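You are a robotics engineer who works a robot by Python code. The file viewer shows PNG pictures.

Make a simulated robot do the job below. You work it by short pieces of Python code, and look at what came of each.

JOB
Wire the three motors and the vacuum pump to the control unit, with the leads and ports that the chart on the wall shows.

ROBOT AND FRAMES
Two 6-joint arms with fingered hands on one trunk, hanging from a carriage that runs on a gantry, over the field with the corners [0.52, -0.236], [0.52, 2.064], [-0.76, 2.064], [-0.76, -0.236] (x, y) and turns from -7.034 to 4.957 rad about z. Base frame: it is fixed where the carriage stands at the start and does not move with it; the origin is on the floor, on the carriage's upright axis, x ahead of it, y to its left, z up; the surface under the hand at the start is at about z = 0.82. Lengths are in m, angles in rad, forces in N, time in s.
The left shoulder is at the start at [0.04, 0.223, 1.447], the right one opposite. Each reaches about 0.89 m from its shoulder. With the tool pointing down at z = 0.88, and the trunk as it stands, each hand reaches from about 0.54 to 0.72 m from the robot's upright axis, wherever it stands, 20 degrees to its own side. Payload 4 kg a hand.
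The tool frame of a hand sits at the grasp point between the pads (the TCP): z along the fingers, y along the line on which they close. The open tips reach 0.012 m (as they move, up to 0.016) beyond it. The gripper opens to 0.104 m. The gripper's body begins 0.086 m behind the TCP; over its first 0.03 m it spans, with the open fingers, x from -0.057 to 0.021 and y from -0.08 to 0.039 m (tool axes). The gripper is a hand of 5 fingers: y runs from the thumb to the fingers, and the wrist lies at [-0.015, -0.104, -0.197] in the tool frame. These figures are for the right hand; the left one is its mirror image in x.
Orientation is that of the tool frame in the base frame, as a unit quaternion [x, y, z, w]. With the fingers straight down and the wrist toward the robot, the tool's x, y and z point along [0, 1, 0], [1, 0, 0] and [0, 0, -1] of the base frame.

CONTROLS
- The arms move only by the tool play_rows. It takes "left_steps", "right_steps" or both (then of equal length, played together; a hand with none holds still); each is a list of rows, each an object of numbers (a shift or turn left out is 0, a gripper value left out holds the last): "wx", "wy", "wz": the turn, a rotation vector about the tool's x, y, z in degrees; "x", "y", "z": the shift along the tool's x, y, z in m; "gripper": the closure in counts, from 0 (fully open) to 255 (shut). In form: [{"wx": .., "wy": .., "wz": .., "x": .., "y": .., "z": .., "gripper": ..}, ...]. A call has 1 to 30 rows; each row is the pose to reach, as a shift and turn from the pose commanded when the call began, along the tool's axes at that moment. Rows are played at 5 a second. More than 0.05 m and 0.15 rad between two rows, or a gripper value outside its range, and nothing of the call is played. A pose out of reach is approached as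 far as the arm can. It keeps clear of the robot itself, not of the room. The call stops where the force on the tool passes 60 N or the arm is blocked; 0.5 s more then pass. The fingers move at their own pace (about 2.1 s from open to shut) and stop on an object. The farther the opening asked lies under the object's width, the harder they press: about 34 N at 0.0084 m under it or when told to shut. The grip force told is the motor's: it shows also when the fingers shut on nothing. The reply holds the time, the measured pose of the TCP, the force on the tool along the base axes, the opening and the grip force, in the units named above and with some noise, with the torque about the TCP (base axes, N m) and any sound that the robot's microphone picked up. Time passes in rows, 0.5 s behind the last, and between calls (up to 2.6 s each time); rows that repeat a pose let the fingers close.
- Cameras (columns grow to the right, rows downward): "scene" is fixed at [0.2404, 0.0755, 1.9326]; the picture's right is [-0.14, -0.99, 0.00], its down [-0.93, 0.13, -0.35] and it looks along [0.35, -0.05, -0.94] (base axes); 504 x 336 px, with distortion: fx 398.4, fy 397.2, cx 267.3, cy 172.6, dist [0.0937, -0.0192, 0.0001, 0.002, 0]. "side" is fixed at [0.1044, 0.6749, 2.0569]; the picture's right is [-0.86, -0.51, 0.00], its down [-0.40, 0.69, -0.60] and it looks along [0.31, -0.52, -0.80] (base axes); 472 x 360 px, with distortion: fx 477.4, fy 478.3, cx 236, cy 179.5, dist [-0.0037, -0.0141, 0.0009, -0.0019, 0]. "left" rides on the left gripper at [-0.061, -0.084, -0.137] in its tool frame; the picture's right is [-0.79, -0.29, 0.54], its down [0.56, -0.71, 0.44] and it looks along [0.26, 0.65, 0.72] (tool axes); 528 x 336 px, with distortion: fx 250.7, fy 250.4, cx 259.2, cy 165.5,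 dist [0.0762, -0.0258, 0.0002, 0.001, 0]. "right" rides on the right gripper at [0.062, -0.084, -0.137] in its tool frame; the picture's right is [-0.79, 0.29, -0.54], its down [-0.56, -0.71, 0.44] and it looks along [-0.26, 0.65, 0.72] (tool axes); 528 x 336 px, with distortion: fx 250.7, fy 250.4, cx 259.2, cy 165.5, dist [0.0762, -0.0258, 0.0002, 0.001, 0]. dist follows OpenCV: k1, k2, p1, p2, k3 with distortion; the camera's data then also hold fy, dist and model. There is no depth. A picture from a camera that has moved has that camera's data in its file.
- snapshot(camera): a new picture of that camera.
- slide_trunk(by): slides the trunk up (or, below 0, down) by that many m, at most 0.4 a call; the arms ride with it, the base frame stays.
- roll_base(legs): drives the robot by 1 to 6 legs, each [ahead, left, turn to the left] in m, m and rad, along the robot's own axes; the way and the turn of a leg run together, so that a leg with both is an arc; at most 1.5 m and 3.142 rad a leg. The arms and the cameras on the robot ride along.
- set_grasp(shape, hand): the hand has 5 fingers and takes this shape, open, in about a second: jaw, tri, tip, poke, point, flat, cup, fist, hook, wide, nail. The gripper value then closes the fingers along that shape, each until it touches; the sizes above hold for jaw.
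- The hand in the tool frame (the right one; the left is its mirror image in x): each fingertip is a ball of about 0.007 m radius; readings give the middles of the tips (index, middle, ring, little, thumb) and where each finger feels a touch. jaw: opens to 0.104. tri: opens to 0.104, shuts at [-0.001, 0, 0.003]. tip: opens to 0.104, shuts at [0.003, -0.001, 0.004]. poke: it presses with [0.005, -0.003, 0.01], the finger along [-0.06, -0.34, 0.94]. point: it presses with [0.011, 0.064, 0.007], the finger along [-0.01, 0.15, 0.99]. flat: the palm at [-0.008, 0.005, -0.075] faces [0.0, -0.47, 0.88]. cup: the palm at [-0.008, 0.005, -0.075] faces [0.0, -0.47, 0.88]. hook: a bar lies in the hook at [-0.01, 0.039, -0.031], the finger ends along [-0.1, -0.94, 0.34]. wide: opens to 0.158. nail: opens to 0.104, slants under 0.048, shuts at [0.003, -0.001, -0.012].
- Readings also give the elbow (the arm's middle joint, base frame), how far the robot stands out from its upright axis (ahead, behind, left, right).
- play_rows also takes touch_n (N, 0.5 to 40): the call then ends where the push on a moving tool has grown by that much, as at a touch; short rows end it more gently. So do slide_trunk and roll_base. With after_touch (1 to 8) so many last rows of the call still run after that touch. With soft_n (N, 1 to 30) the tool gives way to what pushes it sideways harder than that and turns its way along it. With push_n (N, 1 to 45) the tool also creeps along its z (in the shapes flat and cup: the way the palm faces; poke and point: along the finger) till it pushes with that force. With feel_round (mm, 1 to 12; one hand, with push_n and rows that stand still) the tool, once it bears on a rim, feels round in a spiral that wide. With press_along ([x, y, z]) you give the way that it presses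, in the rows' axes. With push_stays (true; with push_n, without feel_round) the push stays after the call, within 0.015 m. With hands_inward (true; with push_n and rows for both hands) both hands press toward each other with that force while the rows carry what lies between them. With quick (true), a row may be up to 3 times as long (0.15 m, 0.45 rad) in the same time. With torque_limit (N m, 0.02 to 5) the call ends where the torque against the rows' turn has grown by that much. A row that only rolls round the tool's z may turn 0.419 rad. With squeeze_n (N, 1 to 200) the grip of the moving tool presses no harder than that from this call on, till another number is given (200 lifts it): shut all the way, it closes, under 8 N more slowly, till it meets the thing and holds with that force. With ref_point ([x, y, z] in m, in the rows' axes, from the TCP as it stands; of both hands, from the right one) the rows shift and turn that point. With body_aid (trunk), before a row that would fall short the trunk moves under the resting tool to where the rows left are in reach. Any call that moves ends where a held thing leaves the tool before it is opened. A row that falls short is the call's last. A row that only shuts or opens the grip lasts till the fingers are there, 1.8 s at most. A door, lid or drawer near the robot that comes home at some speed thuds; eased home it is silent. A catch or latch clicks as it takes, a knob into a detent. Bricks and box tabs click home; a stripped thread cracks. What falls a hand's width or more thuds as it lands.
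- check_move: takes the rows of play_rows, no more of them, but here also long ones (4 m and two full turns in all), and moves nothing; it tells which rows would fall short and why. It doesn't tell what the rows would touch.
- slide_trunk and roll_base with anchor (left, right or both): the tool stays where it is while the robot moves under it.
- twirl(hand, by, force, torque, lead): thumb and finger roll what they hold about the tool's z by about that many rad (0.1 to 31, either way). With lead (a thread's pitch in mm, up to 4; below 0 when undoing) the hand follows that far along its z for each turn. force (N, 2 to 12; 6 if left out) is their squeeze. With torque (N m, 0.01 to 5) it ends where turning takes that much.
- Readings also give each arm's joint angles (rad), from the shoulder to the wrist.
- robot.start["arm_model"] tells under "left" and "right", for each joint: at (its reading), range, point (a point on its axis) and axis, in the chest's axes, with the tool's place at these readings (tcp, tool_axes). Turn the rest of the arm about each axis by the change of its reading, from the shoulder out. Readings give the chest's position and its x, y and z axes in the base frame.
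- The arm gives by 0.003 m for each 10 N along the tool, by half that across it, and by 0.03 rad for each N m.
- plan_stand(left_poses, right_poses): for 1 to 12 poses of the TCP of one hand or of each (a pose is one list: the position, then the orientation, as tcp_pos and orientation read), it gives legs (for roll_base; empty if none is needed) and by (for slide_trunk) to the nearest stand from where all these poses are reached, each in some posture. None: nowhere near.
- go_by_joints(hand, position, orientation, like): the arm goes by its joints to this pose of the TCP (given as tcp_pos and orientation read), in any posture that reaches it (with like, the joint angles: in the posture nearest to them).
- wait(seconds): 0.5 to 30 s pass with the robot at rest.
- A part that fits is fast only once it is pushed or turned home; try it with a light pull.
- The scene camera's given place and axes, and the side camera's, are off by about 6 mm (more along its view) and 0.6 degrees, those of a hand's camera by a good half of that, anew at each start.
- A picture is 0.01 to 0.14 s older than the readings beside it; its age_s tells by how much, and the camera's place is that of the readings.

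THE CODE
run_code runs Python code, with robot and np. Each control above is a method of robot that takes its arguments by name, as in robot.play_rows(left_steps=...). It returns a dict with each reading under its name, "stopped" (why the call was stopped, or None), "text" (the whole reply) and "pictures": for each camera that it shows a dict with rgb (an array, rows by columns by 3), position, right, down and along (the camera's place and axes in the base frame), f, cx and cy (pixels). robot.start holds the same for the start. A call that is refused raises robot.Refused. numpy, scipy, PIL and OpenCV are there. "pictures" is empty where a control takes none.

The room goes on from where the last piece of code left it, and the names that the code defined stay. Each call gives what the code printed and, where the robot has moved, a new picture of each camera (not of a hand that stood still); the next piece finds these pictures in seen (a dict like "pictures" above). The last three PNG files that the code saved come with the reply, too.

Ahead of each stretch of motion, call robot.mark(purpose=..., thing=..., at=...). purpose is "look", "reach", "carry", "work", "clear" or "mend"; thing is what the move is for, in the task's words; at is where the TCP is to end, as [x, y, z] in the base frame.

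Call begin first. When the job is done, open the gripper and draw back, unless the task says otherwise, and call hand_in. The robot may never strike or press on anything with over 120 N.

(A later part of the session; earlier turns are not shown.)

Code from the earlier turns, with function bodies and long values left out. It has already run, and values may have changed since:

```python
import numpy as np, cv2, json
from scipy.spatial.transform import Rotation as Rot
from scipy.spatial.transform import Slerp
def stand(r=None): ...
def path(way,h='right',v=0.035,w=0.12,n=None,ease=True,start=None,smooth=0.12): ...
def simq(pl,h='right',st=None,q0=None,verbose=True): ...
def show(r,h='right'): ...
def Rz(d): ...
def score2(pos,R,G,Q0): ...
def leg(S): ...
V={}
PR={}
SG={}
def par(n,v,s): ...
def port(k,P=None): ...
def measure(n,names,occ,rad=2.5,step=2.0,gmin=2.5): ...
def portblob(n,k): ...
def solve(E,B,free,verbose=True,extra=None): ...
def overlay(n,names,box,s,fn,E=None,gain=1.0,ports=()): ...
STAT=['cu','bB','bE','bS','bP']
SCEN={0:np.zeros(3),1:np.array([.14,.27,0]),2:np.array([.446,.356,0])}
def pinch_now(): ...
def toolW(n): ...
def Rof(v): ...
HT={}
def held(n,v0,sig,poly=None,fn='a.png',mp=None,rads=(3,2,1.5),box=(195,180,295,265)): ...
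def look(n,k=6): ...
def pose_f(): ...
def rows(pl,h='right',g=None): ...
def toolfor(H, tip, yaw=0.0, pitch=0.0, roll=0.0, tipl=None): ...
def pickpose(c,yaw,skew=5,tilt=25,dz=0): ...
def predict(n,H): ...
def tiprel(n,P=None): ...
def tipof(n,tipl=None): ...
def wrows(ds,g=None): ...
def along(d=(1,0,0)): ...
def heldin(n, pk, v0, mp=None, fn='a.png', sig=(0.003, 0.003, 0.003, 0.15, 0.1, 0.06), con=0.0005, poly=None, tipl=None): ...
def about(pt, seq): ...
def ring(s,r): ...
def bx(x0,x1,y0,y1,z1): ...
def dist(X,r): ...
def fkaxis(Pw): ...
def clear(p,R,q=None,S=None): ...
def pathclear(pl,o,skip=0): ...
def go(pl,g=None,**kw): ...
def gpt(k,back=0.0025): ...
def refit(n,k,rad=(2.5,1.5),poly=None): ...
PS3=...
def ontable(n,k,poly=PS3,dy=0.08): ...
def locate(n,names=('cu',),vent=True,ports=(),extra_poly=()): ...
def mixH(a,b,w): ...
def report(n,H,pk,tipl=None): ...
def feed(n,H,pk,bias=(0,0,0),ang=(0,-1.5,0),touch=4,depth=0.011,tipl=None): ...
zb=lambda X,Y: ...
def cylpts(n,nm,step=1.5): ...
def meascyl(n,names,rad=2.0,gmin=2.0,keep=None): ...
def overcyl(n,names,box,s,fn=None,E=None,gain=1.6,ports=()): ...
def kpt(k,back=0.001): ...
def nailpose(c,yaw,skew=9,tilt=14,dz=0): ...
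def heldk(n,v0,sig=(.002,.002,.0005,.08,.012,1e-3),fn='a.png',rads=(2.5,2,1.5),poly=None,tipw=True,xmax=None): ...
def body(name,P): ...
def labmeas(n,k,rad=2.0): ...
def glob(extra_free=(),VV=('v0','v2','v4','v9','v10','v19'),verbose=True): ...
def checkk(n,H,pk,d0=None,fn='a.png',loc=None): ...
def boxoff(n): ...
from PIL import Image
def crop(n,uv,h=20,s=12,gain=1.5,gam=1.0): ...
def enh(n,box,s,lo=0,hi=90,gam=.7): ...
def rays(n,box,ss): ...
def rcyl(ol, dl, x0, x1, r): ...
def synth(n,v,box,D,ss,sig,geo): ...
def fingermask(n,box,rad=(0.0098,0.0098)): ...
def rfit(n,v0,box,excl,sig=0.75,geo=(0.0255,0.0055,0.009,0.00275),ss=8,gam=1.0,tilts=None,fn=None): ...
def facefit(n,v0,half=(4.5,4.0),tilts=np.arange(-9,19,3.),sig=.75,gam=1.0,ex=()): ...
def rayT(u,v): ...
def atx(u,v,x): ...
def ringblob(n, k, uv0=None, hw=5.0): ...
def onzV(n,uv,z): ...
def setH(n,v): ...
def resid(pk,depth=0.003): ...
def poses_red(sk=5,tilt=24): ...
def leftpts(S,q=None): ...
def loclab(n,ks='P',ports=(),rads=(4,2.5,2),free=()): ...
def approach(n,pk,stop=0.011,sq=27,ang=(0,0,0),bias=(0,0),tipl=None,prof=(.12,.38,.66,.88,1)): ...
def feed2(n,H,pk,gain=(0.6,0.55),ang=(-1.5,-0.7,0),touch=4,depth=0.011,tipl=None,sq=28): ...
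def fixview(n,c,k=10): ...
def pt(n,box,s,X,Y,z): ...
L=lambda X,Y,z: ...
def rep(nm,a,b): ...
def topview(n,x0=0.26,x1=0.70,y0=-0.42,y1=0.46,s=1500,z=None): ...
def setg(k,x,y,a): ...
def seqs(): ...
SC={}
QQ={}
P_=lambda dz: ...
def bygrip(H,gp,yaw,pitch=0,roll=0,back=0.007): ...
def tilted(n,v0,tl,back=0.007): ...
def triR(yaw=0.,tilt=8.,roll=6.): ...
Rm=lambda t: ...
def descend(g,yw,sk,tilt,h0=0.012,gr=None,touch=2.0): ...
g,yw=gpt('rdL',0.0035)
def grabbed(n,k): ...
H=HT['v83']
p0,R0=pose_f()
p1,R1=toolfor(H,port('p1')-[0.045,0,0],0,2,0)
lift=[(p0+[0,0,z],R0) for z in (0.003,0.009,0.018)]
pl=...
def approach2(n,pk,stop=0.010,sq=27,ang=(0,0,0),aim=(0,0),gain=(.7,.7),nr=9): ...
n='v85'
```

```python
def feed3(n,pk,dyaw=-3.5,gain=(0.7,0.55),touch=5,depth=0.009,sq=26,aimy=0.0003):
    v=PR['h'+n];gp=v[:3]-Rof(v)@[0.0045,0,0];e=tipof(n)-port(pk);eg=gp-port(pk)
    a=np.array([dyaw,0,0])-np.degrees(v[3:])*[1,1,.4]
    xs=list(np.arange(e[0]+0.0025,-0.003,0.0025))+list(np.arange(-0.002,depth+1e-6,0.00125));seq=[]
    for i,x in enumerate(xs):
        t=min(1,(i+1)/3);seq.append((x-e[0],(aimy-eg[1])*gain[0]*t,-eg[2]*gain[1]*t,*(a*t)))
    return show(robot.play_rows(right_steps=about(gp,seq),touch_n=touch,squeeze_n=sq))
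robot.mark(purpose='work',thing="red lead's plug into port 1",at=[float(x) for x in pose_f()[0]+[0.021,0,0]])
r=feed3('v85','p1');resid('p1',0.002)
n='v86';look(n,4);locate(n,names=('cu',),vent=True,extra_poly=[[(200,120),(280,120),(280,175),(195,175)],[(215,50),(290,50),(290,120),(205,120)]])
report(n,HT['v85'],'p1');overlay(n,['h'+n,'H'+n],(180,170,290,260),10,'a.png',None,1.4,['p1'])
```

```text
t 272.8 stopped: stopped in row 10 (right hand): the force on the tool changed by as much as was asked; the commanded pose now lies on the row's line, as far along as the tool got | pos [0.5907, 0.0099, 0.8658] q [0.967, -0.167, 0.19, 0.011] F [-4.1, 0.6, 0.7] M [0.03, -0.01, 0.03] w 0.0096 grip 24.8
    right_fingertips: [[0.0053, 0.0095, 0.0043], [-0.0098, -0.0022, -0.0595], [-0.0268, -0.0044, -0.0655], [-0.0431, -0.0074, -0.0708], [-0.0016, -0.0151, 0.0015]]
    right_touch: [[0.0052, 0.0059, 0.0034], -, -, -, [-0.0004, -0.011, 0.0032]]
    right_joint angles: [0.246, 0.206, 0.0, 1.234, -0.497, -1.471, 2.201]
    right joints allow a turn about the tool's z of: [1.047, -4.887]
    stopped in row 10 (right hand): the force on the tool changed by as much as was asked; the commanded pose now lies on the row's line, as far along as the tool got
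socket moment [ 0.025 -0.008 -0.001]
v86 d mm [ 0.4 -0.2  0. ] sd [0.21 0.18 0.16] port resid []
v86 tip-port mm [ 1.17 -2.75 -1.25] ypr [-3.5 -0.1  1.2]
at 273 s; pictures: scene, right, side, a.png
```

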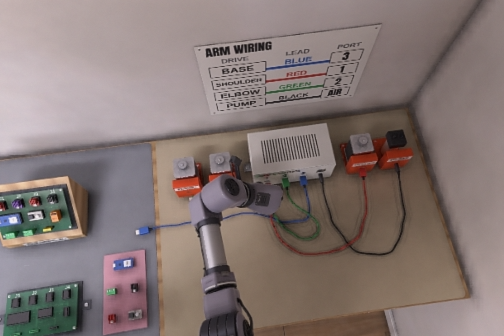

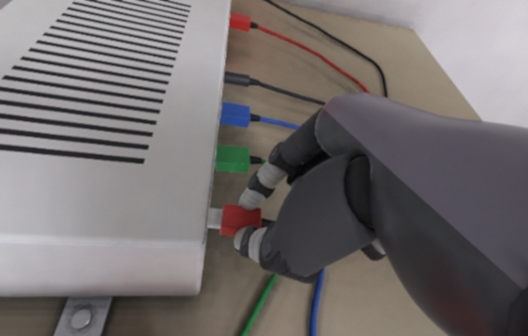

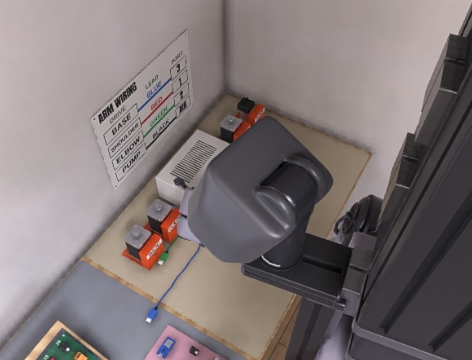

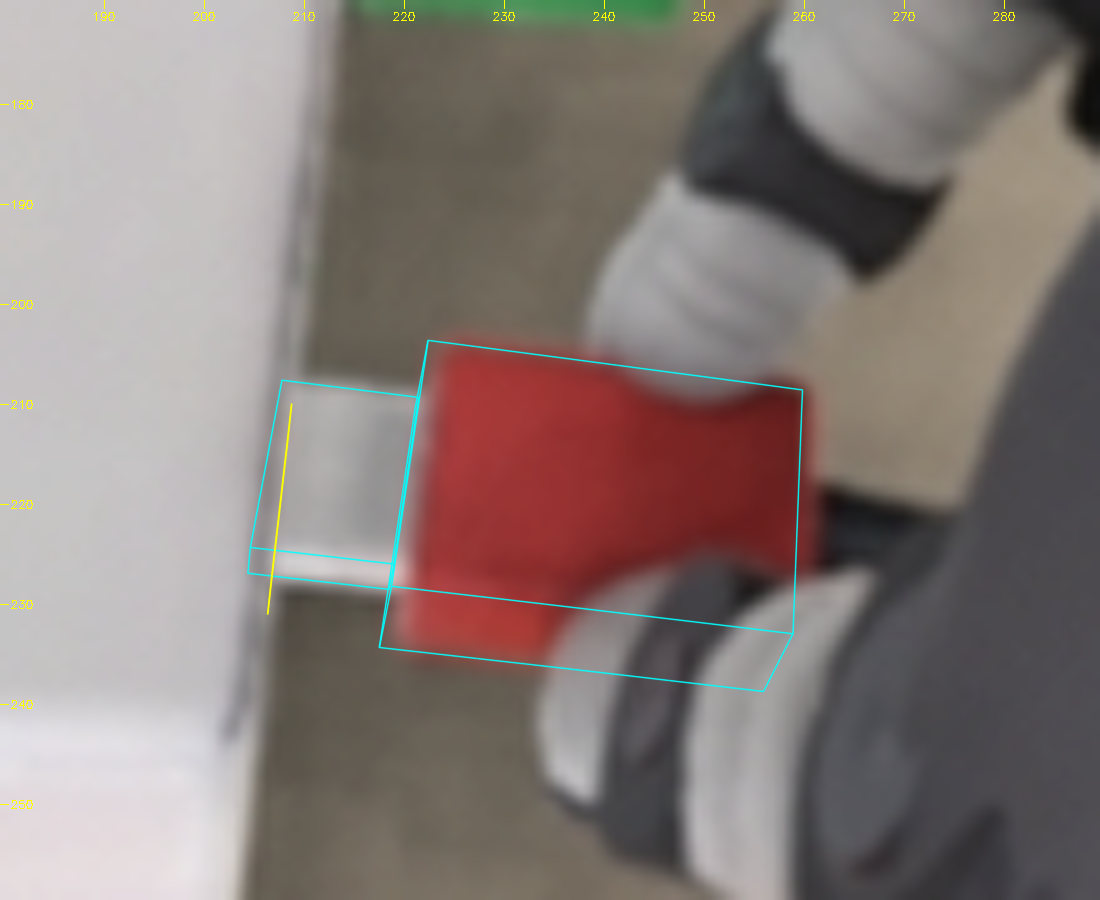

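```python
v0=predict(n,HT['v85']);v0[0]-=.001;v0[3]+=.02
held(n,v0,[.001,.001,.0006,.06,.03,.04],poly=PS3+[[(170,150),(216,150),(211,200),(207,255),(170,255)]],fn='b.png',rads=(2.5,2,1.5));e=report(n,HT[n],'p1')
robot.mark(purpose='mend',thing="red lead's plug into port 1",at=[float(x) for x in pose_f()[0]+[0.004,0.002,0]])
dy=float(np.clip(-e[1]-0.0006,0.001,0.002));dz=float(np.clip((-e[2]-.0004)*.6,0,0.0007));print(dy,dz)
r=show(robot.play_rows(right_steps=wrows([(-.002,dy*.3,dz*.3),(-.0025,dy,dz),(-.002,dy,dz)])))
r=show(robot.play_rows(right_steps=wrows([(x*1e-3,x*.08e-3,0) for x in (1,2,3,4,5,6,7,8,9,10)]),touch_n=5));resid('p1',0.002)
n='v87';look(n,4);locate(n,names=('cu',),vent=True,extra_poly=[[(200,120),(280,120),(280,175),(195,175)],[(215,50),(290,50),(290,120),(205,120)]])
report(n,HT['v86'],'p1');overlay(n,['h'+n,'H'+n],(180,170,290,260),10,'a.png',None,1.4,['p1'])
```

```text
n 55 rms 0.579
held centre [0.5991 0.0122 0.8579] yaw,pitch,roll [-3.5  1.2  2.2] sd [0.15 0.29 0.52] [0.8 1.3 2. ] in tool [ 0.0043 -0.0032  0.009 ] [ 0.8821 -0.2668  0.3882]
v86 tip-port mm [ 0.2  -3.03 -1.82] ypr [-3.5  1.2  2.2]
0.002 0.0007
t 273.7 stopped: None | pos [0.589, 0.0141, 0.8658] q [0.967, -0.167, 0.19, 0.01] F [-0.7, -0.1, 0.7] M [0.02, 0.05, 0.0] w 0.0111 grip 11.1
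    right_fingertips: [[0.0053, 0.0095, 0.0043], [-0.0098, -0.0022, -0.0595], [-0.0267, -0.003, -0.0666], [-0.0428, -0.006, -0.0711], [0.0013, -0.0165, 0.0026]]
    right_touch: [[0.0059, 0.0069, 0.004], -, -, -, [0.0034, -0.0123, 0.0031]]
    right_joint angles: [0.239, 0.201, 0.0, 1.25, -0.503, -1.48, 2.199]
    right joints allow a turn about the tool's z of: [1.047, -4.887]
t 275.3 stopped: stopped in row 6 (right hand): the force on the tool changed by as much as was asked; the commanded pose now lies on the row's line, as far along as the tool got | pos [0.5909, 0.0124, 0.8681] q [0.967, -0.168, 0.191, 0.009] F [-1.1, -1.3, -0.9] M [-0.03, 0.0, -0.05] w 0.01 grip 22.1
    right_fingertips: [[0.0053, 0.0095, 0.0043], [-0.0098, -0.0022, -0.0595], [-0.0282, -0.0043, -0.0658], [-0.0428, -0.006, -0.0711], [-0.0013, -0.0143, 0.0034]]
    right_touch: [[0.0056, 0.0062, 0.004], -, -, -, [0.0002, -0.0112, 0.0027]]
    right_joint angles: [0.248, 0.199, 0.0, 1.239, -0.504, -1.478, 2.199]
    right joints allow a turn about the tool's z of: [1.047, -4.887]
    stopped in row 6 (right hand): the force on the tool changed by as much as was asked; the commanded pose now lies on the row's line, as far along as the tool got
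socket moment [-0.021 -0.037 -0.008]
v87 d mm [ 0.7 -0.2  0.1] sd [0.22 0.18 0.17] port resid []
v87 tip-port mm [1.18 0.03 0.36] ypr [-3.5  1.1  2.2]
at 275 s; pictures: scene, right, side, b.png, a.png
```

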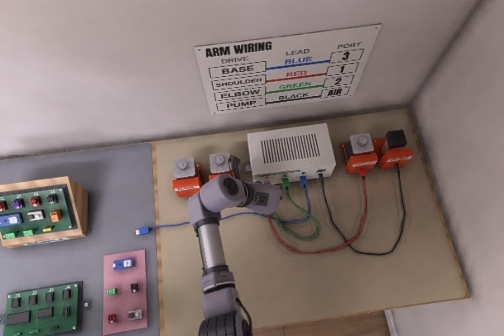

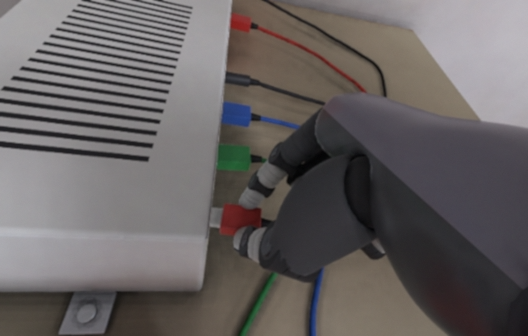

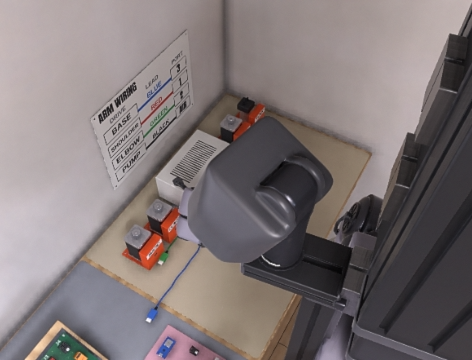

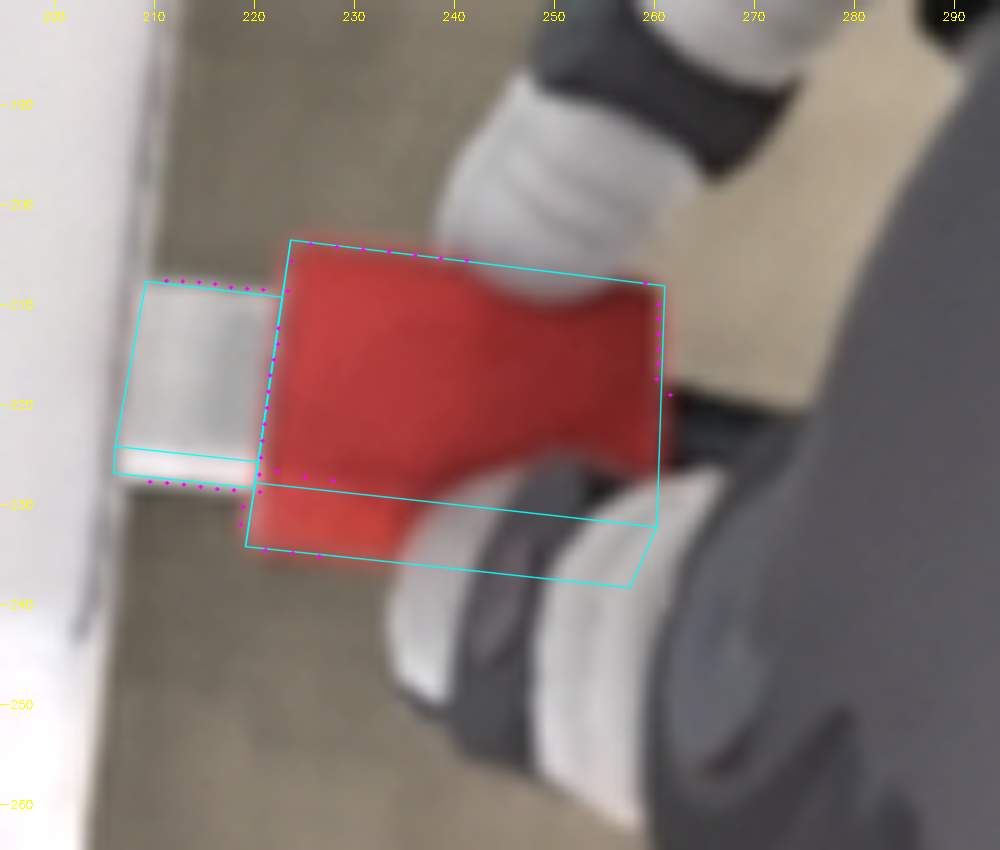

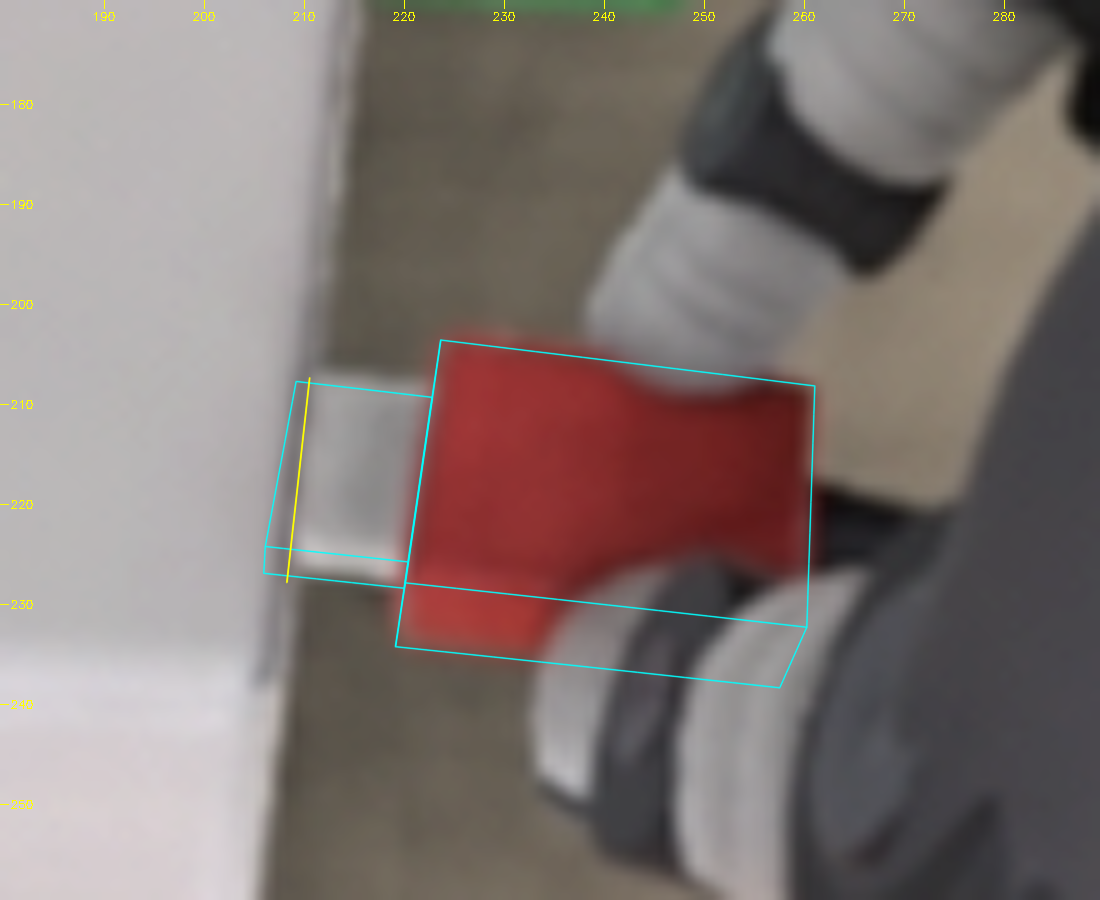

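```python
robot.mark(purpose='work',thing="red lead's plug into port 1",at=[float(x) for x in pose_f()[0]+[0.008,0,0]])
d=np.array([1,0.16,0.04]);d/=np.linalg.norm(d)
r=show(robot.play_rows(right_steps=[dict()]*7,push_n=14,press_along=along(d),squeeze_n=28));resid('p1',0.003)
n='v88';look(n,4);locate(n,names=('cu',),vent=True,extra_poly=[[(200,120),(280,120),(280,175),(195,175)],[(215,50),(290,50),(290,120),(205,120)]])
report(n,HT['v86'],'p1');overlay(n,['h'+n,'H'+n],(180,170,290,260),10,'a.png',None,1.4,['p1'])
```

```text
t 276.9 stopped: None | pos [0.5966, 0.0147, 0.8675] q [0.968, -0.169, 0.187, 0.012] F [-10.7, -2.0, 1.8] M [0.04, 0.0, -0.1] w 0.01 grip 28.0
    right_mean force: [-7.24, -1.75, 0.92]
    right_fingertips: [[0.0059, 0.0111, 0.0046], [-0.0098, -0.0022, -0.0595], [-0.0282, -0.0043, -0.0658], [-0.0428, -0.006, -0.0711], [-0.0019, -0.0133, 0.0019]]
    right_touch: [[0.0045, 0.007, 0.0047], -, -, -, [-0.0006, -0.0095, 0.0019]]
    right_joint angles: [0.278, 0.195, 0.0, 1.203, -0.511, -1.477, 2.199]
    right joints allow a turn about the tool's z of: [1.047, -4.887]
socket moment [ 0.057 -0.035 -0.035]
v88 d mm [ 0.2 -1.1 -0.9] sd [0.18 0.18 0.16] port resid []
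v88 tip-port mm [5.96 0.72 0.19] ypr [-3.8  1.6  2. ]
at 277 s; pictures: scene, right, side, a.png
```

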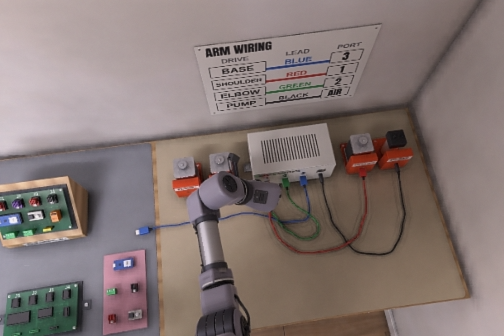

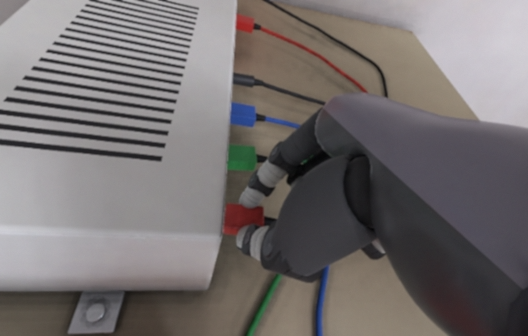

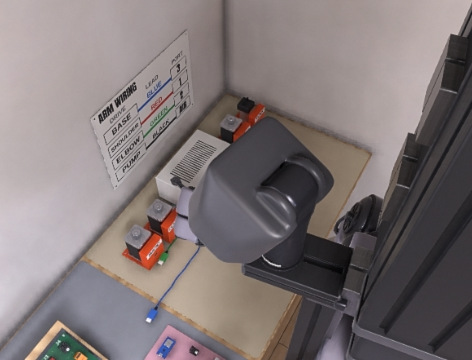

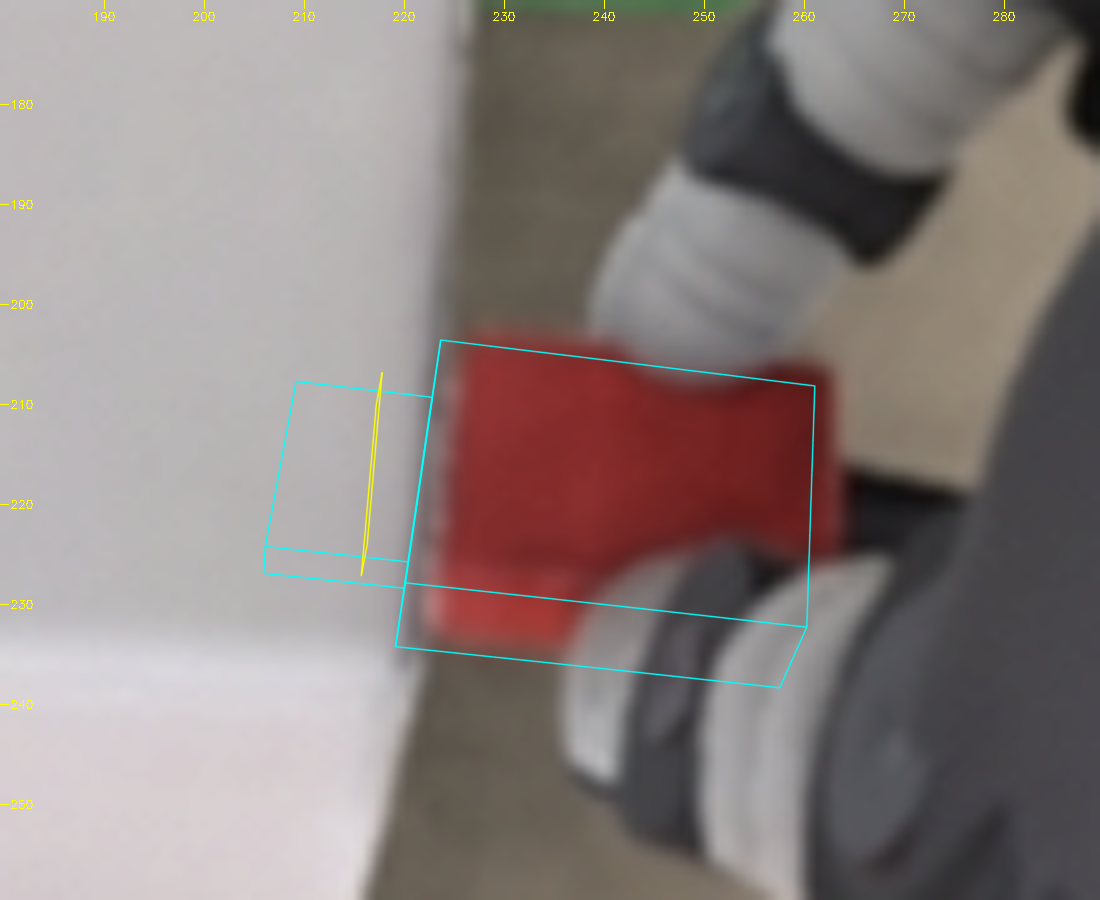

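```python
d=np.array([1,0.2,0.06]);d/=np.linalg.norm(d)
r=show(robot.play_rows(right_steps=[dict()]*7,push_n=17.5,press_along=along(d)));resid('p1',0.003)
n='v89';look(n,4);locate(n,names=('cu',),vent=True,extra_poly=[[(200,120),(280,120),(280,175),(195,175)],[(215,50),(290,50),(290,120),(205,120)]])
report(n,HT['v86'],'p1');overlay(n,['h'+n,'H'+n],(180,170,290,260),10,'a.png',None,1.4,['p1'])
```

```text
t 278.8 stopped: None | pos [0.6024, 0.0142, 0.8663] q [0.968, -0.169, 0.185, 0.013] F [-15.2, -5.1, 1.0] M [-0.04, 0.03, -0.06] w 0.01 grip 28.2
    right_mean force: [-12.68, -3.83, 1.61]
    right_fingertips: [[0.0064, 0.0117, 0.0047], [-0.0098, -0.0022, -0.0595], [-0.0282, -0.0043, -0.0658], [-0.0428, -0.006, -0.0711], [-0.0024, -0.0131, 0.001]]
    right_touch: [[0.0054, 0.0085, 0.0039], -, -, -, [0.0006, -0.0088, 0.0021]]
    right_joint angles: [0.298, 0.192, 0.0, 1.171, -0.517, -1.468, 2.199]
    right joints allow a turn about the tool's z of: [1.047, -4.712]
    heard: snap
socket moment [-0.006 -0.037  0.048]
v89 d mm [-0.6 -0.6 -0.7] sd [0.2  0.17 0.15] port resid []
v89 tip-port mm [10.77  0.96 -0.45] ypr [-3.7  1.9  1.9]
at 279 s; pictures: scene, right, side, a.png
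```

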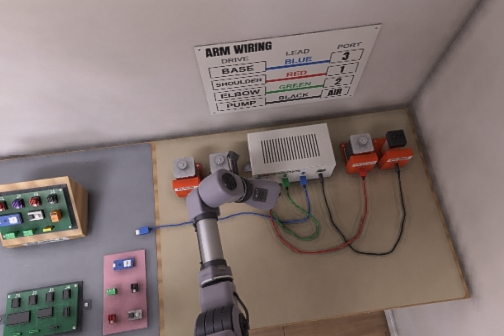

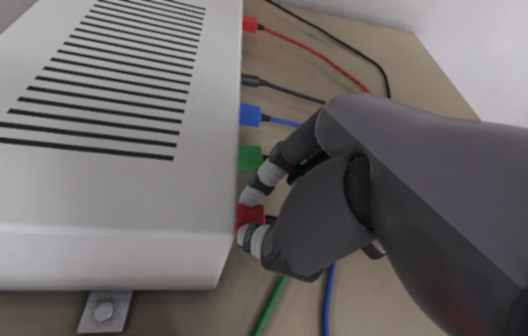

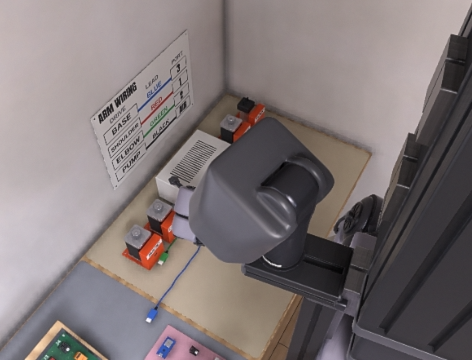

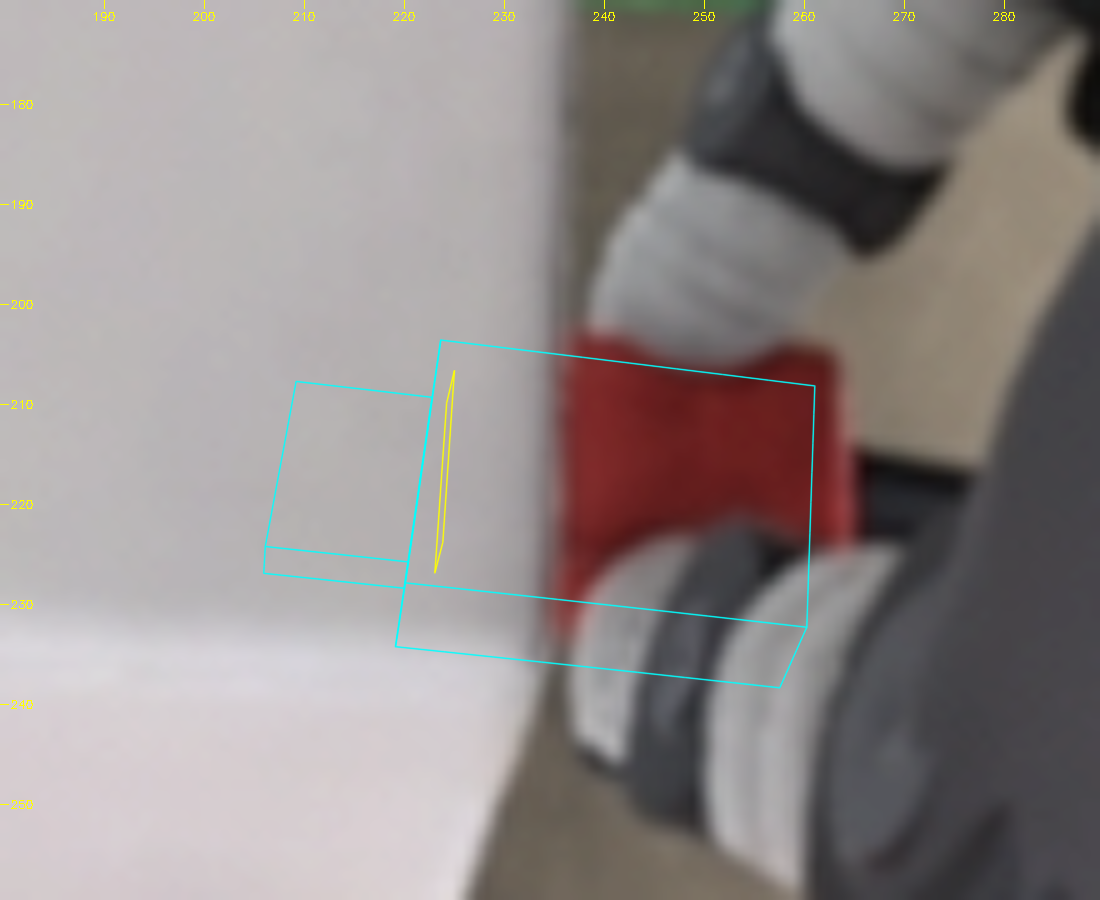

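```python
robot.mark(purpose='work',thing='light pull on the red plug in port 1',at=[0.599,0.014,0.867])
r=show(robot.play_rows(right_steps=wrows([(0,-.0005,0),(0,-.001,0),(0,-.0015,0)]+[(0,-.0015,0)]*3),push_n=2.5,press_along=along(-d)))
fixview('sc5','scene',3);Image.fromarray(topview('sc5')).save('b.png')
# BASE port and the loose plugs from the pictures already taken
for m in ('v67','v68'):
    V[m]['poly']=[[(230,150),(262,135),(285,115),(330,90),(528,90),(528,336),(205,336),(205,195)]]
    for rad in (2.5,1.5):
        E=measure(m,['cu'],STAT,rad);solve(E,[(m,'pE',ringblob(m,'pE')[0]),(m,'p1',portblob(m,'p1')[0])],['d_'+m],verbose=False)
PR['opB']=PR['opE'].copy();SG['opB']=(PR['opE'].copy(),np.array([.0003,.0003]));SG['bB']=(np.array([PR['bE'][0],0.236]),np.array([.0005,.005]));PR['bB']=SG['bB'][0].copy()
for it in range(2): solve([],[(m,'pB',ringblob(m,'pB')[0]) for m in ('v67','v68')],['bB','opB'],verbose=False)
print('pB',port('pB'),[(m,np.round(ringblob(m,'pB')[0]-ringblob(m,'pB')[1],2)) for m in('v67','v68','v83')])
E=refit('v67','grL',rad=(4,2.5,1.5),poly=V['v67']['poly']);im1=overlay('v67',['ggrL','GgrL','bB'],(80,10,180,100),8,None,E,1.1,['pB'])
setg('blL',0.535,0.369,96);E=refit('v83','blL',rad=(3,2,1.5));im2=overlay('v82',['gblL','GblL'],(140,0,240,90),8,None,None,1.1)
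Image.fromarray(np.hstack([im1,im2])).save('a.png')
HU=HT['v86']
def seqs2():
    S={}
    S['grn']=[pickpose(np.array([0.55,0.18]),100,12,24,0),pickpose(np.array([0.55,0.18]),100,12,24,0.045)]+[toolfor(HU,port('pE')+[d,0,0],y) for d,y in((-0.045,0),(0.02,-3))]
    S['blu']=[pickpose(np.array([0.535,0.364]),96,12,24,0),pickpose(np.array([0.535,0.364]),96,12,24,0.045)]+[toolfor(HU,port('pB')+[d,0,0],y) for d,y in((-0.045,0),(0.02,-3))]
    return S
SQ=seqs2();S0=stand()
G=np.array([[x,y,h,S0[3]] for x in np.arange(-0.1,0.31,0.04) for y in np.arange(0.42,0.86,0.04) for h in np.arange(-0.4,0.5,0.08)])
for k,Ps in SQ.items():
    Q0=np.tile([0.,0.5,1.6,0.,-1.2,1.5],(len(G),1));sc=np.full(len(G),9.);qs=[]
    mid=[(Ps[2][0]*(1-t)+Ps[1][0]*t,Slerp([0,1],Rot.from_matrix([Ps[2][1],Ps[1][1]]))(t).as_matrix()) for t in (.33,.66)]
    for p,R in [Ps[3],Ps[2]]+mid+[Ps[1],Ps[0]]:
        s,Q0=score2(p,R,G,Q0);sc=np.minimum(sc,s);qs.append(Q0)
    SC[k]=sc;QQ[k]=qs
t=np.minimum(SC['grn'],SC['blu']);cost=np.linalg.norm(G[:,:2]-S0[:2],axis=1)+0.3*np.abs(G[:,2]-S0[2]);ok=np.where(t>0.3)[0]
for j in ok[np.argsort(cost[ok])][:10]: print(G[j].round(2),t[j].round(2),QQ['grn'][0][j].round(2),QQ['blu'][0][j].round(2),QQ['blu'][-1][j].round(2))
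```

```text
t 280.2 stopped: None | pos [0.5969, 0.0151, 0.867] q [0.968, -0.165, 0.191, 0.008] F [3.5, 1.9, -3.5] M [-0.03, 0.04, 0.1] w 0.01 grip 27.8
    right_mean force: [4.12, 1.46, -3.88]
    right_fingertips: [[0.0059, 0.0117, 0.004], [-0.0098, -0.0022, -0.0595], [-0.0282, -0.0043, -0.0658], [-0.0428, -0.006, -0.0711], [0.0017, -0.0158, 0.0019]]
    right_touch: [[0.0058, 0.0063, 0.0043], -, -, -, [0.0032, -0.0109, 0.0029]]
    right_joint angles: [0.262, 0.199, 0.0, 1.22, -0.504, -1.464, 2.197]
    right joints allow a turn about the tool's z of: [1.047, -4.887]
pB [0.6204 0.2369 0.8597] [('v67', array([ 0.07, -0.02])), ('v68', array([-0.06, -0.03])), ('v83', array([2.83, 2.69]))]
grL [0.6083 0.2193] 97.3
blL [0.5365 0.3712] 96.2
[-0.02  0.54  0.32  1.38] 0.34 [ 0.3   0.34  1.07 -0.41 -1.43  2.31] [ 0.36  0.15  1.06 -0.59 -1.51  2.36] [-0.1   0.32  1.64  0.4  -0.83  0.54]
[0.02 0.58 0.24 1.38] 0.34 [ 0.24  0.34  1.15 -0.41 -1.41  2.26] [ 0.28  0.14  1.18 -0.6  -1.5   2.29] [-0.16  0.34  1.7   0.47 -0.83  0.46]
[-0.02  0.58  0.24  1.38] 0.36 [ 0.4   0.32  0.93 -0.45 -1.33  2.26] [ 0.42  0.15  0.97 -0.61 -1.43  2.31] [-0.04  0.33  1.58  0.5  -0.85  0.41]
[-0.06  0.5   0.4   1.38] 0.33 [ 0.37  0.35  0.95 -0.41 -1.43  2.37] [ 0.45  0.17  0.92 -0.57 -1.51  2.43] [-0.04  0.31  1.56  0.34 -0.81  0.62]
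[-0.06  0.54  0.32  1.38] 0.37 [ 0.47  0.33  0.81 -0.46 -1.33  2.32] [ 0.51  0.16  0.82 -0.6  -1.42  2.39] [ 0.02  0.32  1.51  0.44 -0.83  0.49]
[0.02 0.62 0.16 1.38] 0.35 [ 0.34  0.32  1.01 -0.44 -1.31  2.2 ] [ 0.34  0.14  1.09 -0.61 -1.42  2.24] [-0.09  0.36  1.64  0.57 -0.86  0.33]
[0.06 0.62 0.16 1.38] 0.32 [ 0.19  0.35  1.22 -0.4  -1.38  2.2 ] [ 0.21  0.14  1.27 -0.6  -1.47  2.22] [-0.22  0.38  1.75  0.55 -0.83  0.38]
[-0.02  0.62  0.16  1.38] 0.35 [ 0.52  0.3   0.75 -0.5  -1.21  2.22] [ 0.49  0.14  0.85 -0.63 -1.34  2.28] [ 0.04  0.34  1.5   0.59 -0.88  0.28]
[-0.06  0.58  0.24  1.38] 0.33 [ 0.59  0.31  0.62 -0.52 -1.2   2.29] [ 0.58  0.15  0.7  -0.63 -1.33  2.36] [ 0.09  0.32  1.44  0.52 -0.85  0.35]
[-0.02  0.58  0.32  1.38] 0.32 [ 0.29  0.42  1.04 -0.35 -1.38  2.3 ] [ 0.33  0.23  1.08 -0.52 -1.49  2.34] [-0.14  0.43  1.63  0.51 -0.78  0.54]
at 280 s; pictures: scene, right, left, side, b.png, a.png
```

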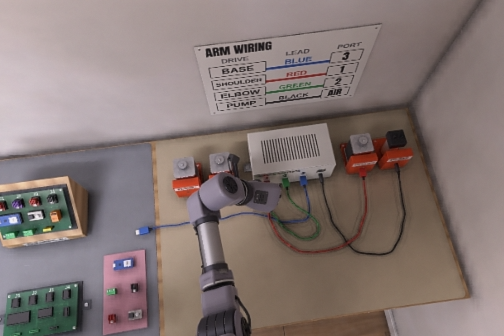

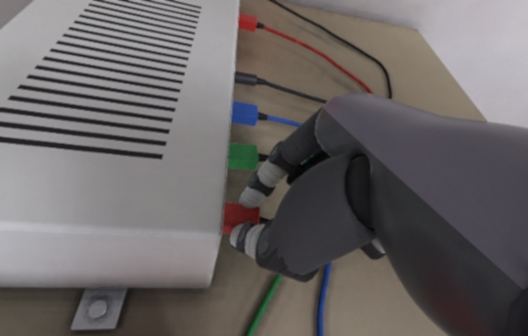

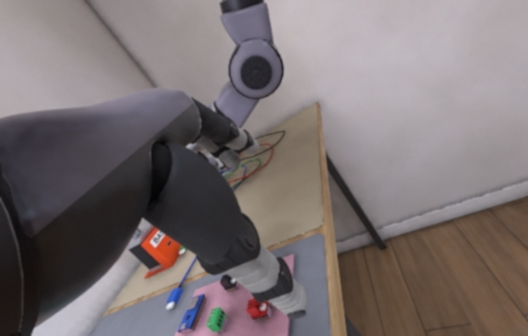

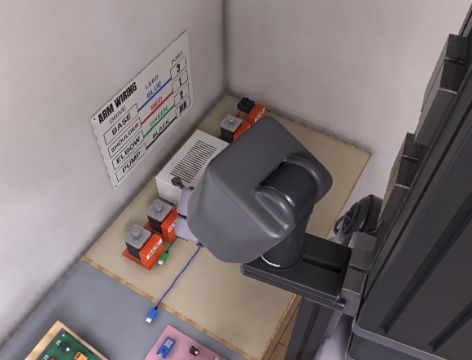

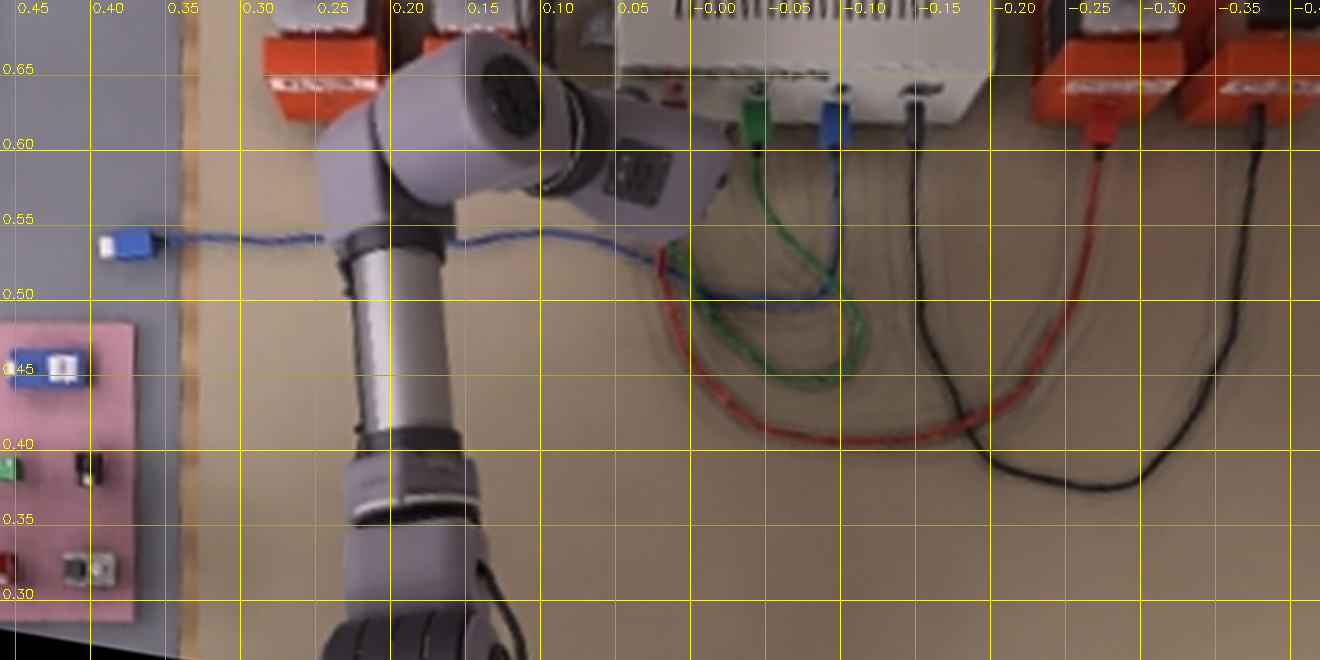

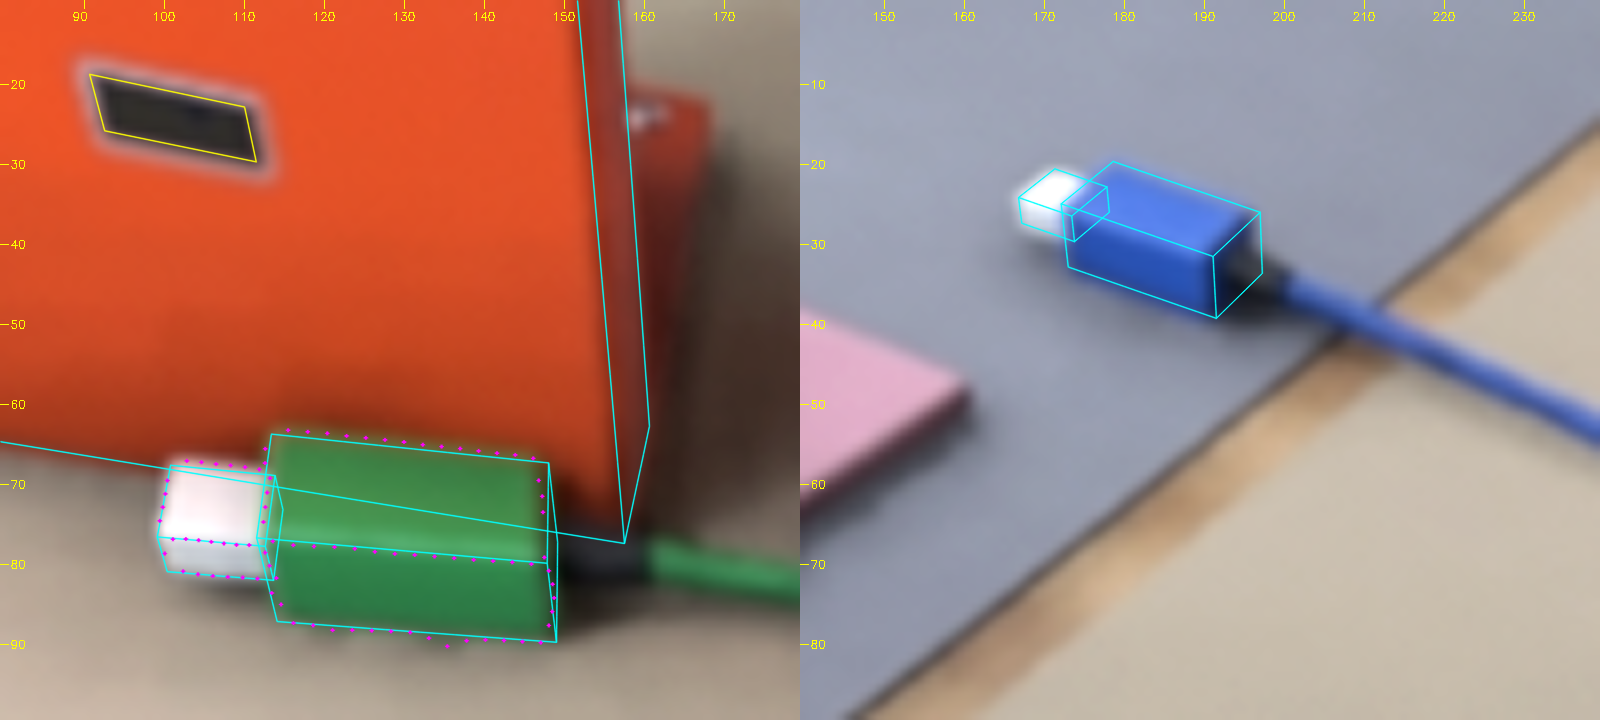

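```python
SB=np.array([0.03,0.60,0.20,S0[3]])
p0,R0=pose_f();p1=np.array([0.540,0.085,0.905]);R1=Rz(45)@R0
robot.mark(purpose='clear',thing='red plug in port 1',at=[float(x) for x in p1])
pre=[(p0+[0.0008,0,-0.0005],R0),(p0+[-.001,0,0.001],R0),(p0+[-.004,0,0.008],R0)]
pl=pre+path([(p0+[-0.018,0.008,0.030],Rz(7)@R0),(p1,R1)],v=0.02,w=0.13,start=pre[-1],n=8)
o=simq(pl);pathclear(pl,o,2);rr=rows(pl,g=180)
c=robot.check_move(right_steps=rr)['text'].split('\n')[0];print(c)
assert 'short' not in c
r=show(robot.play_rows(right_steps=rr))
n='v90';look(n,3);Image.fromarray(V[n]['rgb']).resize((1584,1008),Image.LANCZOS).save('b.png')
g,yw=gpt('blL',0.0035)
robot.mark(purpose='reach',thing="blue lead's left plug",at=[float(x) for x in pickpose(g,yw,11,24,0)[0]])
r=show(robot.roll_base(legs=[leg(SB)]));CUR=5;print(stand())
SCEN[5]=np.r_[stand()[:2],0];par('s5',np.zeros(3),[.001,.001,.002])
g,yw=gpt('blL',0.0035);ph,Rh=pickpose(g,yw,11,24,0.022)
pl=path([(ph+[0,-0.012,0.022],Rz(-4)@Rh),(ph,Rh)],v=0.025,w=0.125,start=pose_f(),smooth=0.08)
r=go(pl,g=178)
n='v91';look(n,3);E=refit(n,'blL',rad=(4,2.5,1.5));overlay(n,['gblL','GblL'],(180,150,330,280),8,'a.png',E,1.2)
```

```text
right 11 rows; max err 0.0000 min margin 0.51 end q [-0.13  0.24  1.83 -0.29 -1.24  1.53] joints min y 0.100 max x 0.551 min z 1.007 elbow [0.11 0.12 1.05] wrist [0.42 0.13 1.09]
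clearance {'wrist': ('E', 0.09), 'cam': ('Es', 0.091), 'thumb': ('cu', 0.013), 'fing': ('cu', 0.029), 'fore': ('E', 0.092)}
every row is in reach
t 284.9 stopped: None | pos [0.539, 0.083, 0.9053] q [0.957, 0.217, 0.18, -0.065] F [-0.5, 0.1, -0.5] M [0.01, 0.04, 0.01] w 0.0306 grip 0.1
    right_fingertips: [[0.0072, 0.0218, 0.0036], [-0.0091, -0.0033, -0.0478], [-0.0265, -0.0074, -0.0557], [-0.0421, -0.0098, -0.0619], [-0.0004, -0.0234, 0.0023]]
    right_joint angles: [-0.133, 0.243, 0.0, 1.833, -0.295, -1.243, 1.536]
    right joints allow a turn about the tool's z of: [1.222, -3.84]
t 286.6 stopped: None | pos [0.549, 0.2795, 0.9044] q [0.954, 0.233, 0.177, -0.067] F [0.4, -0.4, 0.0] M [0.01, 0.01, -0.02] w 0.0306 grip 0.1
    right_fingertips: [[0.0072, 0.0218, 0.0036], [-0.0091, -0.0033, -0.0478], [-0.0265, -0.0074, -0.0557], [-0.0421, -0.0098, -0.0619], [-0.0004, -0.0234, 0.0023]]
    right_joint angles: [-0.133, 0.241, 0.0, 1.833, -0.298, -1.246, 1.536]
[0.0314 0.5962 0.1962 1.3811]
right 11 rows; max err 0.0000 min margin 0.64 end q [-0.16  0.36  1.78  0.51 -0.91  0.43] joints min y 0.252 max x 0.468 min z 0.990 elbow [0.12 0.26 1.06] wrist [0.44 0.28 1.03]
clearance {'wrist': ('B', 0.136), 'cam': ('wedge', 0.172), 'thumb': ('B', 0.087), 'fing': ('B', 0.046), 'fore': ('wedge', 0.174)}
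t 289.9 stopped: None | pos [0.5373, 0.3636, 0.8547] q [0.717, 0.665, 0.137, -0.155] F [0.4, 0.4, 0.0] M [-0.01, 0.04, 0.03] w 0.0306 grip 0.0
    right_fingertips: [[0.0072, 0.0218, 0.0036], [-0.0091, -0.0033, -0.0478], [-0.0265, -0.0074, -0.0557], [-0.0421, -0.0098, -0.0619], [-0.0004, -0.0234, 0.0023]]
    right_joint angles: [-0.159, 0.36, 0.0, 1.777, 0.506, -0.904, 0.433]
    right joints allow a turn about the tool's z of: [1.92, -2.618]
blL [0.5363 0.3697] 94.7
at 290 s; pictures: scene, right, left, side, b.png, a.png
```

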